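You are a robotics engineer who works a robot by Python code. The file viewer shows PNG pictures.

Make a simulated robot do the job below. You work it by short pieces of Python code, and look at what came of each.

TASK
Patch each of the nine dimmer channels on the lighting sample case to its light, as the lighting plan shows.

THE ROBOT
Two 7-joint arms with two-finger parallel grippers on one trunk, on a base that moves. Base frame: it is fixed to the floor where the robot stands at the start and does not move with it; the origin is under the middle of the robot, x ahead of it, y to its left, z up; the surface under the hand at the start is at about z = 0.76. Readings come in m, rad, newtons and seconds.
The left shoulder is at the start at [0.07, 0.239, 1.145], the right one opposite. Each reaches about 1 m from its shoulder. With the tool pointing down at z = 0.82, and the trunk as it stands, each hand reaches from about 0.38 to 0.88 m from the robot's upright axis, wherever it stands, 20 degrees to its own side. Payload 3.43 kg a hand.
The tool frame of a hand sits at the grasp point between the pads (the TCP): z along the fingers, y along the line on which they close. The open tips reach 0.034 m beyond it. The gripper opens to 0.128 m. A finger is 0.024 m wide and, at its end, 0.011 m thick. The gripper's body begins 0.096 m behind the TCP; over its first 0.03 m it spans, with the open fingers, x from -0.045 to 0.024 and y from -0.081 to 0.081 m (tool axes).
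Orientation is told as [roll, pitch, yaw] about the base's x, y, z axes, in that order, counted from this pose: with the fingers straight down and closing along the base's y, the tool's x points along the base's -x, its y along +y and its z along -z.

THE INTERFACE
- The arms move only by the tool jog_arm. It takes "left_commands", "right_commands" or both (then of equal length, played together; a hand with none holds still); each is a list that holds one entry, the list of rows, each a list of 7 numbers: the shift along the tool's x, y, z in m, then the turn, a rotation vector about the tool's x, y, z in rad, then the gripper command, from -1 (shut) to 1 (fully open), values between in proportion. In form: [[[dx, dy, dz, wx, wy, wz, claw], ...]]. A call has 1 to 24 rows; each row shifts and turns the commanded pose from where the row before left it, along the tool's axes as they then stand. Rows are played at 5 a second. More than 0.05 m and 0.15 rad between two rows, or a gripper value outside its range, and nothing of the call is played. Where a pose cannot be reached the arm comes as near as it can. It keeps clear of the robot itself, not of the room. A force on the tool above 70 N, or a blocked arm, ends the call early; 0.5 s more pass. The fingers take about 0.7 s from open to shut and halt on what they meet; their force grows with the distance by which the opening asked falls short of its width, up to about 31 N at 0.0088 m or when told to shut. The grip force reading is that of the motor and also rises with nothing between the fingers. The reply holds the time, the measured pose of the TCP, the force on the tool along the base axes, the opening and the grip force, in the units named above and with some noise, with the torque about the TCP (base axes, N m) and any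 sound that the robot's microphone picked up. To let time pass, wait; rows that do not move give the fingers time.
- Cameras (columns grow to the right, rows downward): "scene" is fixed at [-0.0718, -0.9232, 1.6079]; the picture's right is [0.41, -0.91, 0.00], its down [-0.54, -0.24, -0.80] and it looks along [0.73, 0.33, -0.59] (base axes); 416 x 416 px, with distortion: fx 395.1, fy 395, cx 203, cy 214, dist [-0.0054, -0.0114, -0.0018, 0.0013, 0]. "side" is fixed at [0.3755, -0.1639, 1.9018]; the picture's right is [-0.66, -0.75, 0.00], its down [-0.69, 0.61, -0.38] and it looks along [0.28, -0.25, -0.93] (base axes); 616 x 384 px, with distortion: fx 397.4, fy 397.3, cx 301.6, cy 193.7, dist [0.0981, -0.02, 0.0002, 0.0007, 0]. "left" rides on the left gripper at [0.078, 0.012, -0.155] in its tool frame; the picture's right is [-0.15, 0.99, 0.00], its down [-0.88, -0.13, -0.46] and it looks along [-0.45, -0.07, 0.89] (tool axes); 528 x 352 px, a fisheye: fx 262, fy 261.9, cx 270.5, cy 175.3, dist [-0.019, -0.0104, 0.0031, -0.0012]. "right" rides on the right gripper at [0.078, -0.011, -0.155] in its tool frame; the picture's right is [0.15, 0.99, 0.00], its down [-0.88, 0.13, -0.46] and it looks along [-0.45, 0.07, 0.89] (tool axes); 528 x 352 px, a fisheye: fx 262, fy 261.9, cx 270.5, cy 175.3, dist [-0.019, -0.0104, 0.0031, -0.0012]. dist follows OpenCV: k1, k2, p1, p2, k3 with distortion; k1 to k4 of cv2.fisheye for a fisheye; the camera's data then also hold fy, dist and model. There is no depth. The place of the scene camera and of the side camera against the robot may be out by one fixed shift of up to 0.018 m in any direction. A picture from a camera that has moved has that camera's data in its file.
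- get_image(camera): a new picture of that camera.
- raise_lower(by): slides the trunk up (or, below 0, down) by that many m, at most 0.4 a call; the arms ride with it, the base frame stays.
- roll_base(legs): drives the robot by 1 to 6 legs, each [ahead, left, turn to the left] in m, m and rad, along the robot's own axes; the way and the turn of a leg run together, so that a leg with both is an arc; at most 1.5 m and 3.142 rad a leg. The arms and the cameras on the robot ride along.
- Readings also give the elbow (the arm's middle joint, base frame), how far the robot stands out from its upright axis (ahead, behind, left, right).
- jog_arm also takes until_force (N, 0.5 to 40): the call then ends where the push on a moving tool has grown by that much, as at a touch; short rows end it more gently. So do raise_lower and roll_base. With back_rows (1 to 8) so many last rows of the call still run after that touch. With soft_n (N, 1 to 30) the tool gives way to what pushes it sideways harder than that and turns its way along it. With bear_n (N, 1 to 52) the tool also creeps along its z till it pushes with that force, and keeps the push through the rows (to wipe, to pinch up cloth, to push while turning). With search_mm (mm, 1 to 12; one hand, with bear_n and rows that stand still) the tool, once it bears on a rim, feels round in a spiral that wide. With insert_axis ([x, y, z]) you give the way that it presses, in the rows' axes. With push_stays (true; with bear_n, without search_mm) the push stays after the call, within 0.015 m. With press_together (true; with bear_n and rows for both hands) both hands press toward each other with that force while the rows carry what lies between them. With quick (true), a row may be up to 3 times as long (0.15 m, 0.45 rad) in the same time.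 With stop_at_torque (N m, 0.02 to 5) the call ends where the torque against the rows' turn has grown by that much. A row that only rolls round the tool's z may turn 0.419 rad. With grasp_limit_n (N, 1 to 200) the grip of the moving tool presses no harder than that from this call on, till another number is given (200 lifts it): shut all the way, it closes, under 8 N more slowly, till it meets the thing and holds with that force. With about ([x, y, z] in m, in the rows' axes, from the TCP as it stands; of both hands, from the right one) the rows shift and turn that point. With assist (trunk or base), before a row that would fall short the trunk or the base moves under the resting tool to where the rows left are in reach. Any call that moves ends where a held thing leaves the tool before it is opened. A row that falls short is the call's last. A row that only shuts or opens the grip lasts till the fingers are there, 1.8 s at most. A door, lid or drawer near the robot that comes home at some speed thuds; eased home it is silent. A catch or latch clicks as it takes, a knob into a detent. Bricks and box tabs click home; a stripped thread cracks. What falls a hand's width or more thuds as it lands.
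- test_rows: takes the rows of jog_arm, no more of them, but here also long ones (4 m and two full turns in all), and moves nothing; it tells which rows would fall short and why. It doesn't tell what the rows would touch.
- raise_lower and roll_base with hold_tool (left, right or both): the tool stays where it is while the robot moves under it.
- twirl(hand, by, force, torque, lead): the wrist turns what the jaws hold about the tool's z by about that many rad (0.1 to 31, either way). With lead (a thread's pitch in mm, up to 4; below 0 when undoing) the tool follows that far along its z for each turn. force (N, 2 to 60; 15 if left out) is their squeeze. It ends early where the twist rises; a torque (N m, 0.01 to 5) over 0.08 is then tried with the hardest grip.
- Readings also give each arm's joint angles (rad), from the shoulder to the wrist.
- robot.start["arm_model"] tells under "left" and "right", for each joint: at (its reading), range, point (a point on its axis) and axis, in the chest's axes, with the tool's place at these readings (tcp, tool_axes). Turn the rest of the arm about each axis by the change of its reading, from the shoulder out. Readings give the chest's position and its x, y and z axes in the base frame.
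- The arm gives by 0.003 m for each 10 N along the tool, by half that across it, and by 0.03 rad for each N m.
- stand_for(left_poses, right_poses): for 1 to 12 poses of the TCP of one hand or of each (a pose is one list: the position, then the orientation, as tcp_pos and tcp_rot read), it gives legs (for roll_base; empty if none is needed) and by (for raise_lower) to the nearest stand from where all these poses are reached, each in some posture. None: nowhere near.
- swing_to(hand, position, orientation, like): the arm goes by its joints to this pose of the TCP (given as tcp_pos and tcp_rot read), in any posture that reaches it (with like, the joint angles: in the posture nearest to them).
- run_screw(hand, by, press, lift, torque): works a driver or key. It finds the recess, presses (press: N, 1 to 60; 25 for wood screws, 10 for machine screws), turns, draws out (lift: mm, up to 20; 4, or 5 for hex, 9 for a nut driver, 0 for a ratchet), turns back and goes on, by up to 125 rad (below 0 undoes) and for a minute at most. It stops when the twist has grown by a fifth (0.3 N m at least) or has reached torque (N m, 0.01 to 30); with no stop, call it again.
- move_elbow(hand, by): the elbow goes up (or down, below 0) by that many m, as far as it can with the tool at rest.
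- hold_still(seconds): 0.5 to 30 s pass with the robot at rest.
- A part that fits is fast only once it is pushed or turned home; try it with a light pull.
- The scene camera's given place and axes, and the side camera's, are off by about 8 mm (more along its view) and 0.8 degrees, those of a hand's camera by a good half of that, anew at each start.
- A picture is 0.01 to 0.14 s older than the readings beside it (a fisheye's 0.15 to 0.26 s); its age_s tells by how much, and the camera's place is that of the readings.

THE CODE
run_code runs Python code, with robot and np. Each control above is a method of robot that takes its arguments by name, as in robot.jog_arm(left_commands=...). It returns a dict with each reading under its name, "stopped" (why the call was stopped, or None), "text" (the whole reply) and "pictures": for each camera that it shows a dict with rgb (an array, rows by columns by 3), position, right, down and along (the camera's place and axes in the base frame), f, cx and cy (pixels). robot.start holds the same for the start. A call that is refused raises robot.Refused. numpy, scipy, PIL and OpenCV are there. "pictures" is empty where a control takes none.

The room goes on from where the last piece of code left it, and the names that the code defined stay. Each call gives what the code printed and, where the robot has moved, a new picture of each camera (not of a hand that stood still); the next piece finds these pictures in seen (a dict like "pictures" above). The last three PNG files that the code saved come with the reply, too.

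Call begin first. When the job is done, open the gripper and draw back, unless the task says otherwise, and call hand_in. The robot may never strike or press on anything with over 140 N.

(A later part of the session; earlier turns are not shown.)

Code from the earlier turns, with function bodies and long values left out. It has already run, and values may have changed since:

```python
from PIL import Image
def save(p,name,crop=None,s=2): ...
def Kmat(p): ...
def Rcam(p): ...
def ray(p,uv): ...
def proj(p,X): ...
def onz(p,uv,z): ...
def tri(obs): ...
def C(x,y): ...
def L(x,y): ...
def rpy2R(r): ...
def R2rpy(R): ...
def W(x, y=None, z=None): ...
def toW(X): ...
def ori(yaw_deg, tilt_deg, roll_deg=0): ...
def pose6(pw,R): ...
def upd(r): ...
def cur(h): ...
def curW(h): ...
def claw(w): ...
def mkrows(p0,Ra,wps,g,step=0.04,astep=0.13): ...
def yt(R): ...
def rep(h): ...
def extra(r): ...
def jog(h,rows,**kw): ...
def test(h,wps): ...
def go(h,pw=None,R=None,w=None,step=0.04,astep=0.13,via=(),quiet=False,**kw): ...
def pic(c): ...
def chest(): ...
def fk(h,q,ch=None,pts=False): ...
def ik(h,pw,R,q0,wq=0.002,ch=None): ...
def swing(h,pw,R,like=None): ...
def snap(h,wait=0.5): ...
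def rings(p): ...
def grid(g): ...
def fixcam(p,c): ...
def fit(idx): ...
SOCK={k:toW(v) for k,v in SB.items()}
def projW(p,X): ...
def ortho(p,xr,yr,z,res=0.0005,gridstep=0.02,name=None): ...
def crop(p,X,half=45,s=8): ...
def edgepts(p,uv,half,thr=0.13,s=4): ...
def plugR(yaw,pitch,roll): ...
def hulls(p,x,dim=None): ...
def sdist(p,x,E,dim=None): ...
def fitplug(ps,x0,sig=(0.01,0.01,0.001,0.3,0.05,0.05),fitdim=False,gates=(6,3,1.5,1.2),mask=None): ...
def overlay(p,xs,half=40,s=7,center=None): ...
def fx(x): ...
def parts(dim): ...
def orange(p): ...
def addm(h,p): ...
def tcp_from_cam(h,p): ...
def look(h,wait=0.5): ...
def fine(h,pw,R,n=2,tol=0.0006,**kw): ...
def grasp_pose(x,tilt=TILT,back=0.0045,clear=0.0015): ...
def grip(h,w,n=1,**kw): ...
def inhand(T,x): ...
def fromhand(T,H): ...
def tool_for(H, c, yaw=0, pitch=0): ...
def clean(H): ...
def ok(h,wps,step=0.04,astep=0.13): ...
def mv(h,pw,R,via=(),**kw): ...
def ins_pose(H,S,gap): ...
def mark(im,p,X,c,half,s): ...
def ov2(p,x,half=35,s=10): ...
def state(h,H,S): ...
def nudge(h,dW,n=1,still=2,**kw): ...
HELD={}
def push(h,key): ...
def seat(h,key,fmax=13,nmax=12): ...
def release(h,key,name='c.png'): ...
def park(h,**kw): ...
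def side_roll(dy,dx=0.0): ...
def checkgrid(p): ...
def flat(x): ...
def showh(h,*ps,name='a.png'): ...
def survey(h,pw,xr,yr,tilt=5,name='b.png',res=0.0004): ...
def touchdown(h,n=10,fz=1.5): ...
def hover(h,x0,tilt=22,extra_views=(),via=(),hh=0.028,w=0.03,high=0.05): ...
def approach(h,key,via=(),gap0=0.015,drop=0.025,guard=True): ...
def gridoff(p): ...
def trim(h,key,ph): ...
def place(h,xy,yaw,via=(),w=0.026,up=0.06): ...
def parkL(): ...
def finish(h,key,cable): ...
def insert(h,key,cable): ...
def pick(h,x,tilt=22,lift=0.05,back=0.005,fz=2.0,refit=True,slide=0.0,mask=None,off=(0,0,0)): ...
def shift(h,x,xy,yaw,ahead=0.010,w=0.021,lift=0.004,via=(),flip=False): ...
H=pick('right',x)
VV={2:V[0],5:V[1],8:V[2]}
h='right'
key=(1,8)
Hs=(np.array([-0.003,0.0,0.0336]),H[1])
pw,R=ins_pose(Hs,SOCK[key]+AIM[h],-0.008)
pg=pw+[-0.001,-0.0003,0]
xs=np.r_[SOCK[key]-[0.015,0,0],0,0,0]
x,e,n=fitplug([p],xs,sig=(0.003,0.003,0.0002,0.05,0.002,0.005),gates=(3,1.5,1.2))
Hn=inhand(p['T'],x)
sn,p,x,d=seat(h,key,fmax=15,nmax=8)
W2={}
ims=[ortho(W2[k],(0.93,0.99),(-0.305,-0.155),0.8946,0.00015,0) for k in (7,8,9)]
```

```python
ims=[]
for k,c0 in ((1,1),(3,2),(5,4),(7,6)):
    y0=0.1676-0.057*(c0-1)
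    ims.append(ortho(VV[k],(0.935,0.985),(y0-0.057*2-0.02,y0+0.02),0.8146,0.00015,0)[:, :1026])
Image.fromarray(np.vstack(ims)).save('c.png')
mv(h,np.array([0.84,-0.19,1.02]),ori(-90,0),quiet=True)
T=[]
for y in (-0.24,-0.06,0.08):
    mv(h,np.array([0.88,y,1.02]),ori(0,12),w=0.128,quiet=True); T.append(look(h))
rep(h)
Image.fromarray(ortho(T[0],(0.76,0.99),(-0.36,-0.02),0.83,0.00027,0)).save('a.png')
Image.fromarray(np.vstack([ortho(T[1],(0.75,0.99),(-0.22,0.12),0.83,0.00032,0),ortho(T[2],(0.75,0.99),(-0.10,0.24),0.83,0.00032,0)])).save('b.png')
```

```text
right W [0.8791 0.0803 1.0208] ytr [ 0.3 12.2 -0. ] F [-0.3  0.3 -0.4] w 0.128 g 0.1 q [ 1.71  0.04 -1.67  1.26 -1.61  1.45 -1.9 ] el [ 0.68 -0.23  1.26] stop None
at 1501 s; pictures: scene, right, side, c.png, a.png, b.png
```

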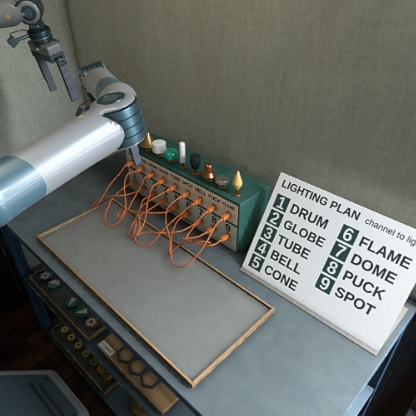

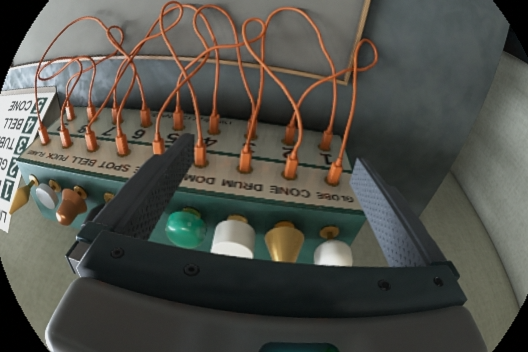

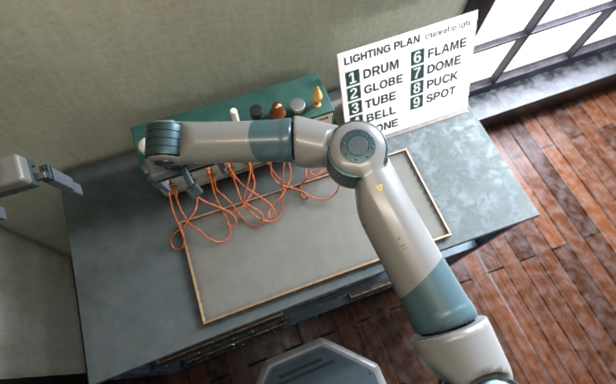

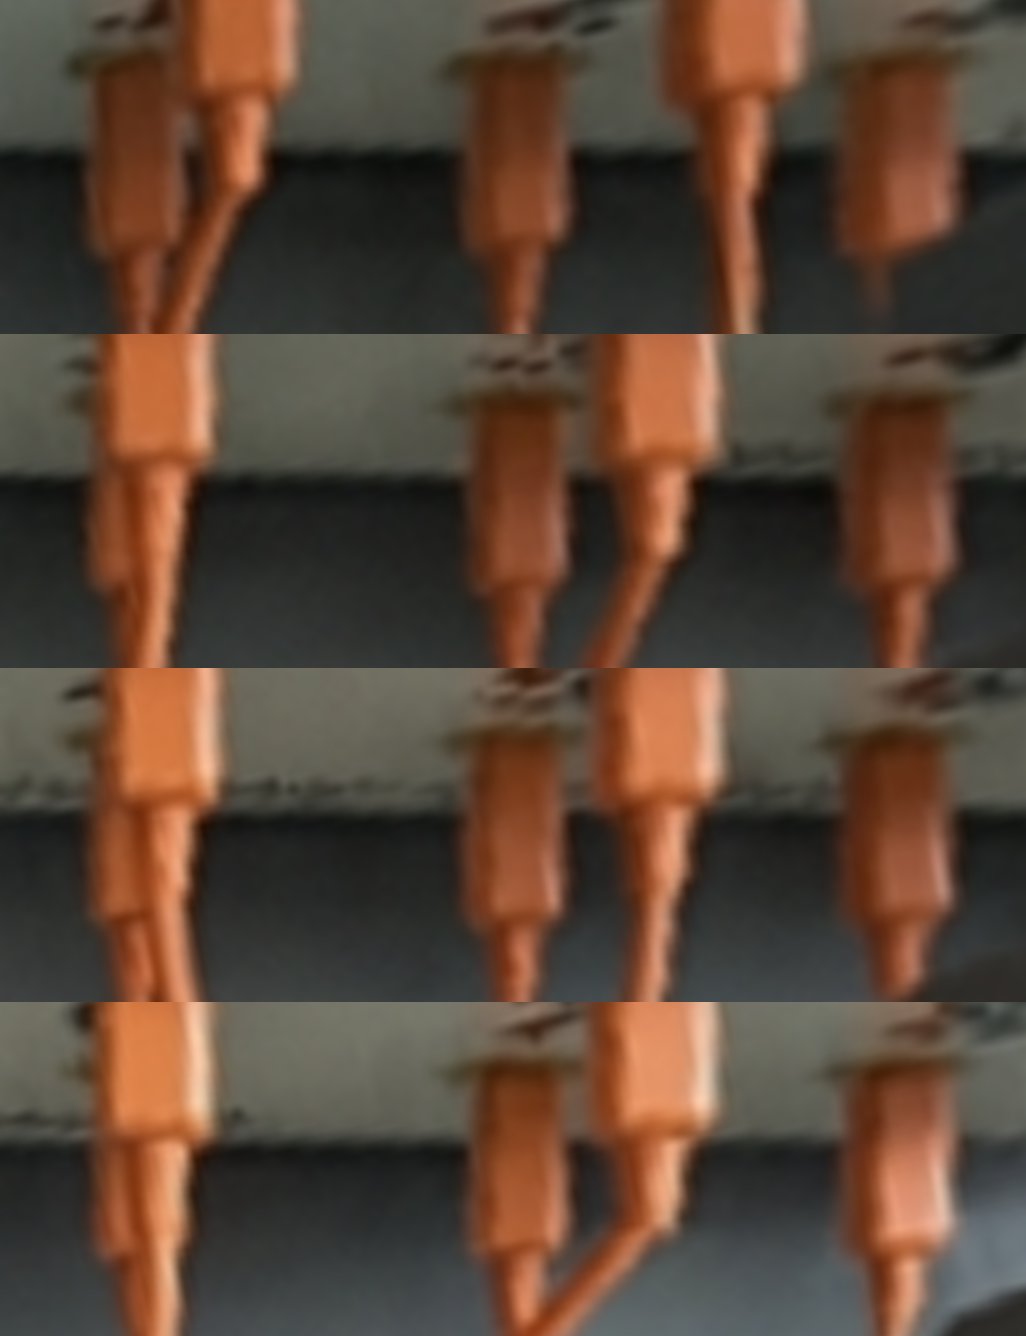

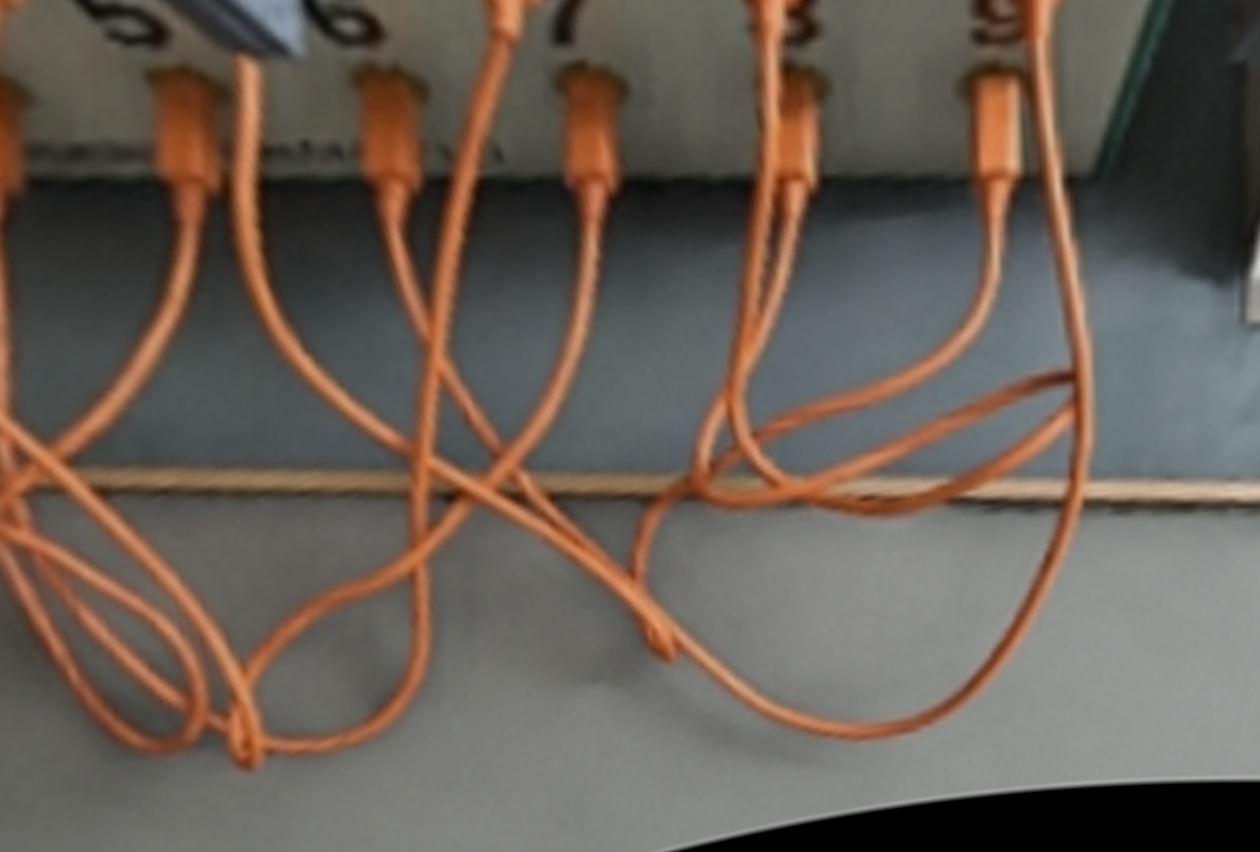

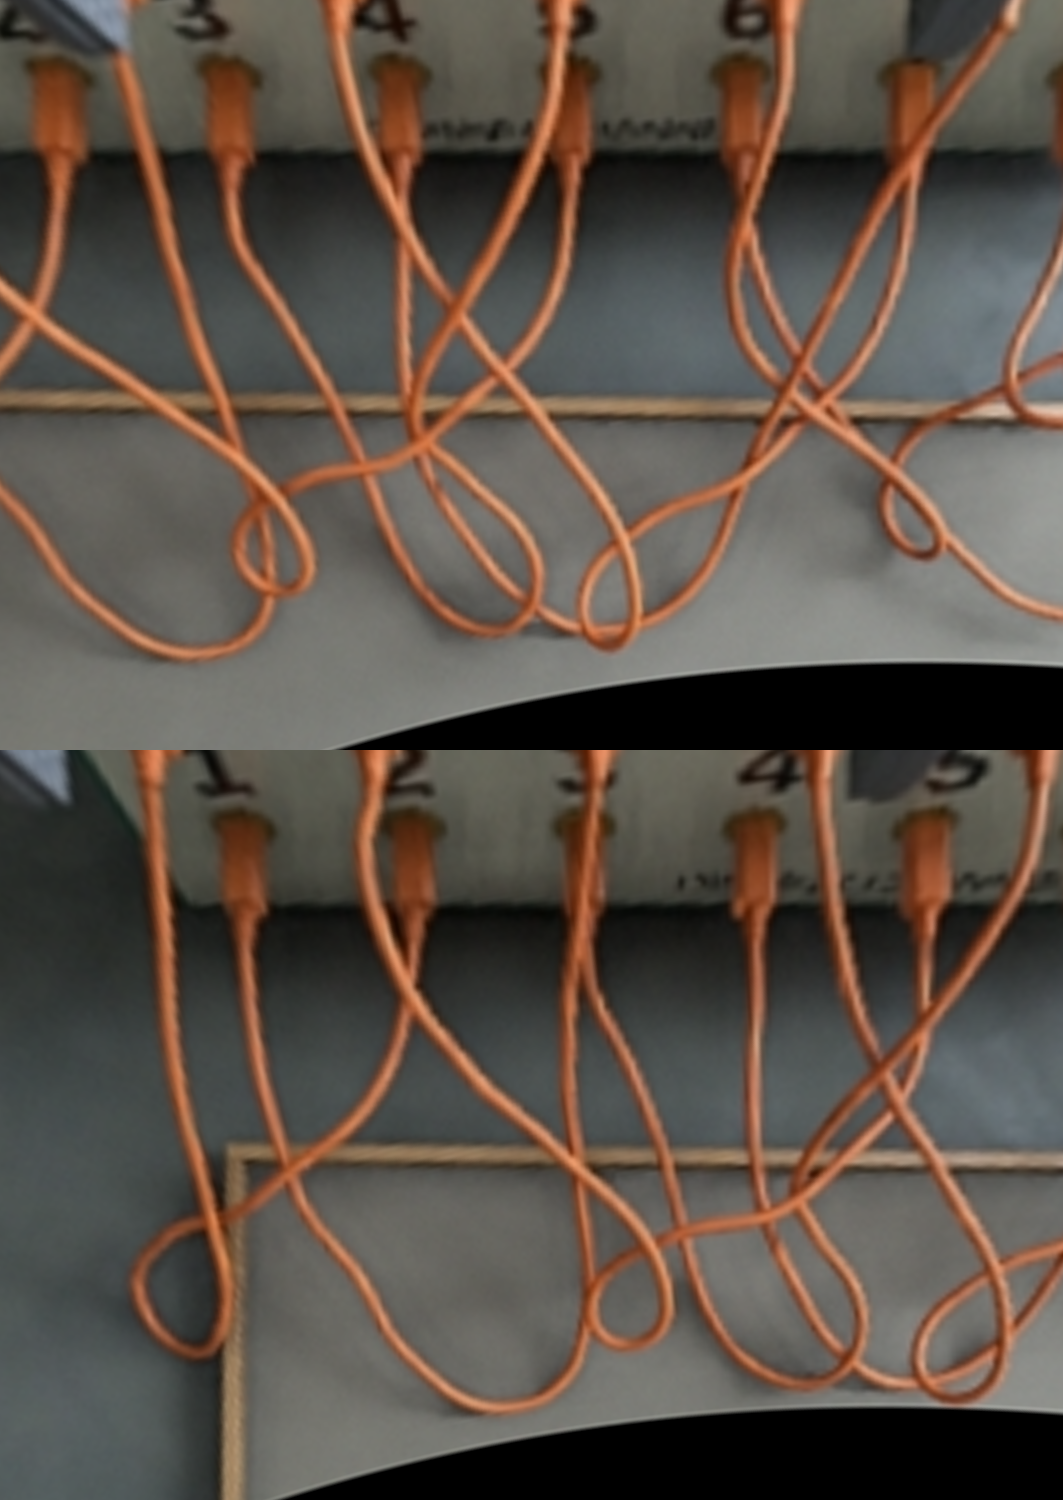

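```python
mv(h,np.array([0.60,-0.40,1.06]),ori(0,20),via=[(np.array([0.78,0.03,1.06]),ori(0,15))],w=0.128,quiet=True)
r=robot.hold_still(seconds=5); print(r['text'][:900])
rep('right'); rep('left')
save(pic('side'),'a.png',(110,0,500,340),3); save(pic('scene'),'b.png',(30,110,416,400),3)
```

```text
time: 1509.3
left_tcp_pos: [0.9287, 0.0291, 1.1588]
left_tcp_rot: [0.002, -0.173, -0.361]
left_contact_force: [0.1, 0.1, 0.4]
left_mean force: [0.0, 0.04, -0.06]
left_wrist_torque: [0.03, -0.01, -0.01]
left_gripper_width: 0.1279
left_grip_force: 0.0
left_joint angles: [2.08, 0.822, -1.885, 1.487, -1.339, 1.525, -2.529]
left_elbow: [0.675, 0.302, 1.3492]
right_tcp_pos: [0.4177, -0.5896, 1.058]
right_tcp_rot: [0.006, -0.346, -0.364]
right_contact_force: [0.2, -0.7, 0.4]
right_mean force: [0.0, -0.07, 0.03]
right_wrist_torque: [0.0, -0.02, 0.0]
right_gripper_width: 0.128
right_grip_force: 0.0
right_joint angles: [1.894, 1.492, -1.606, 2.515, -1.623, 1.538, -2.103]
right_elbow: [0.0654, -0.7473, 1.2272]
trunk travel left (down, up): [-0.687, 0.253]
robot x, y, heading: [0.1647, -0.0773, -0.347]
stands out: [0.71, 0.299, 0.613, 0.736]
chest position: [0.1676, -0.0799, 1.2049]
chest axes: [[0.
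right W [ 0.6005 -0.4028  1.0591] ytr [ 0.1 19.8  0.3] F [-0.7  0.4 -0.5] w 0.128 g 0.0 q [ 1.89  1.49 -1.61  2.52 -1.62  1.54 -2.1 ] el [ 0.33 -0.68  1.23] stop None
left W [0.8594 0.3567 1.1587] ytr [0.1 9.9 0.1] F [-0.3 -0.9  0. ] w 0.1279 g 0.1 q [ 2.08  0.82 -1.88  1.48 -1.34  1.52 -2.53] el [0.52 0.52 1.35] stop None
at 1509 s; pictures: scene, right, side, a.png, b.png
```

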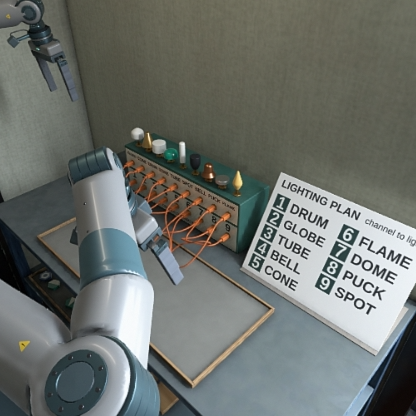

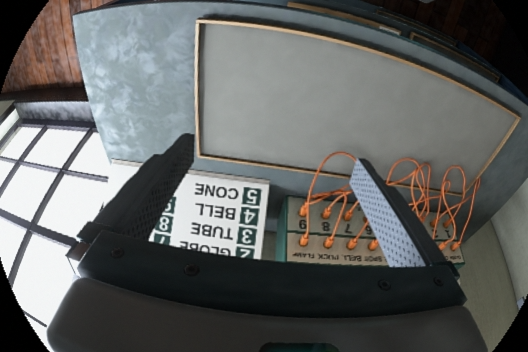

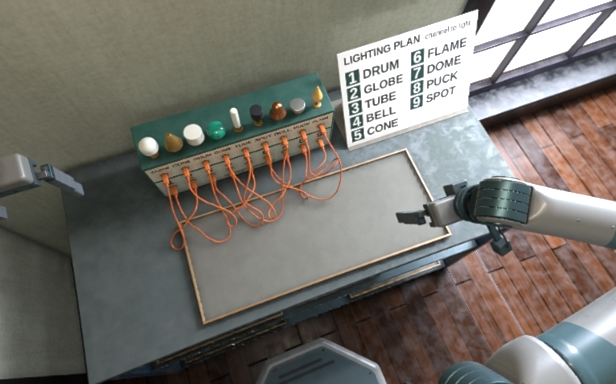

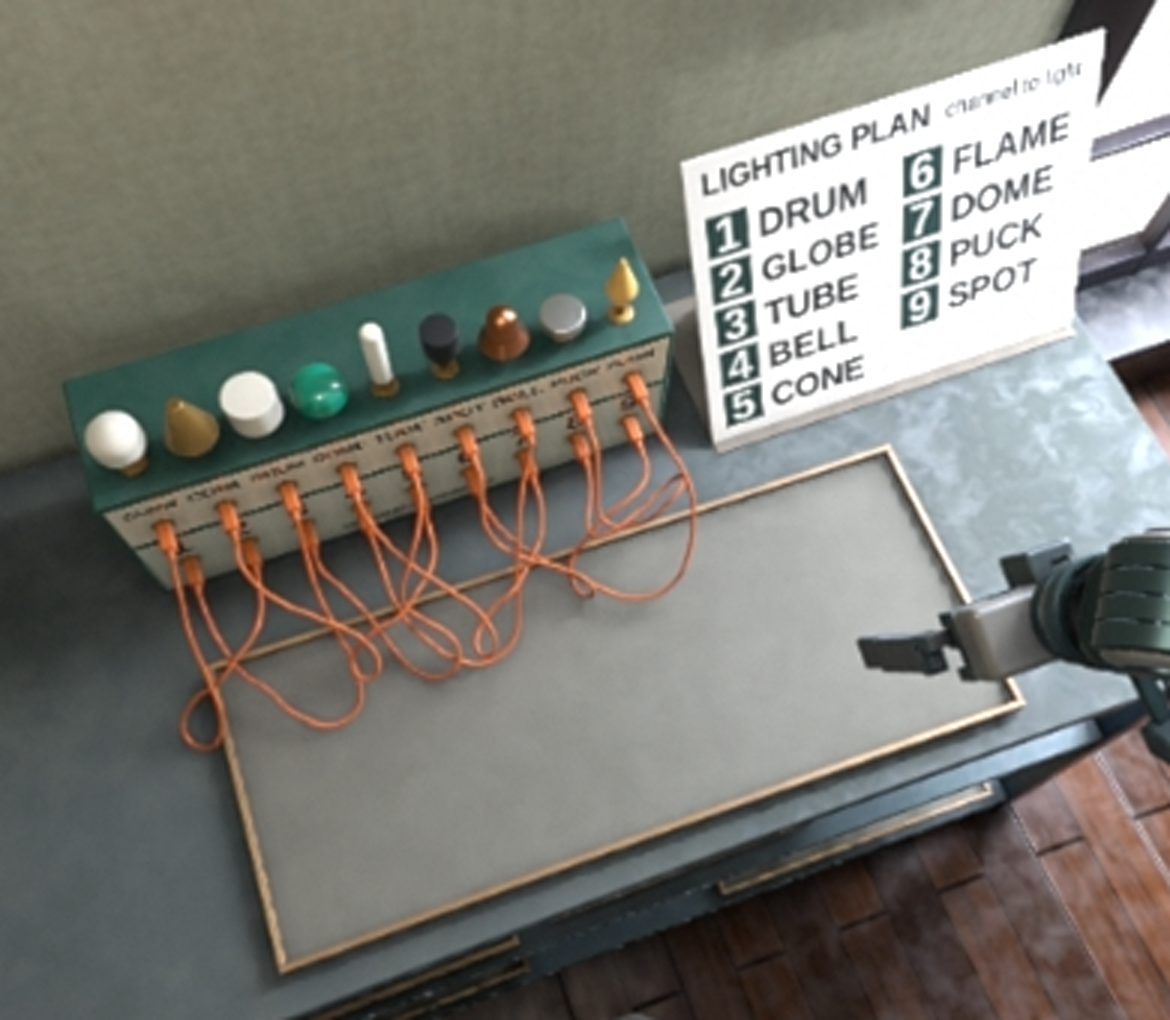

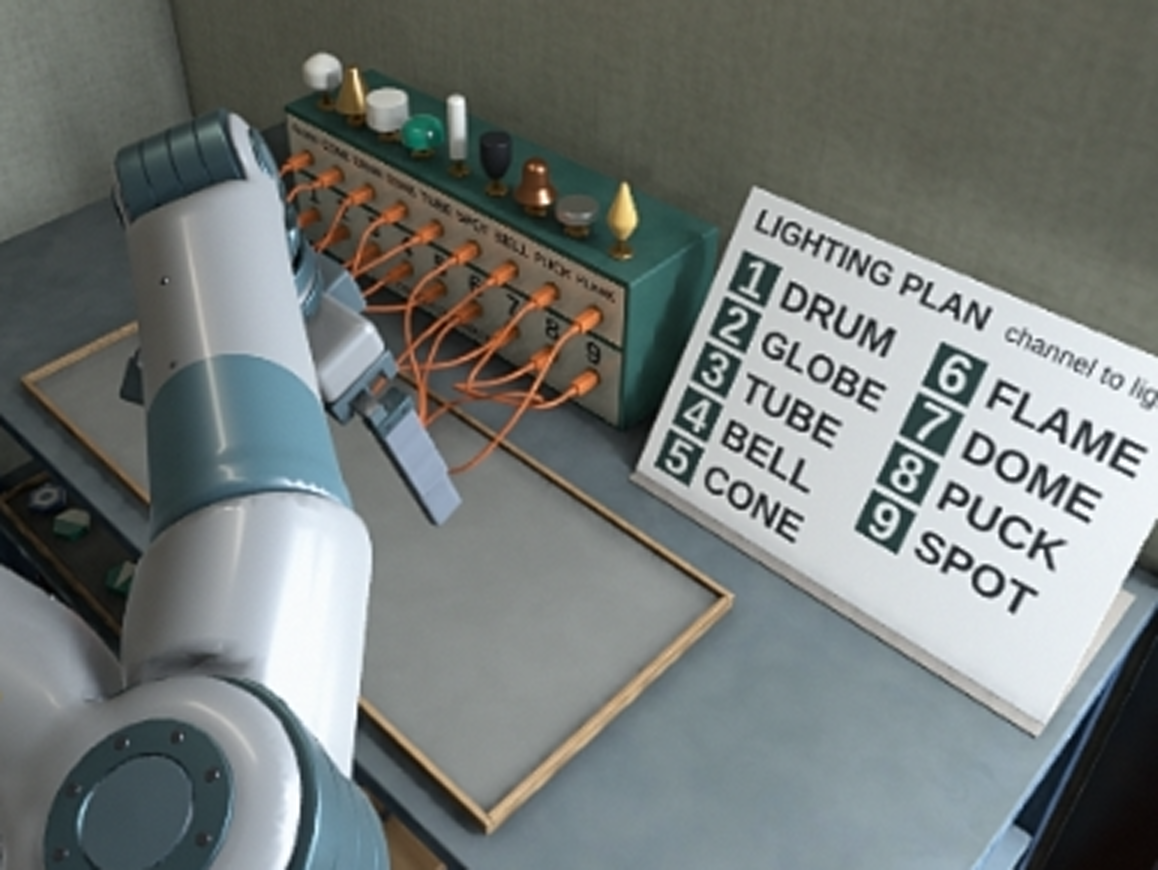

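Request:
hand_in()

```text
Handed in.
```

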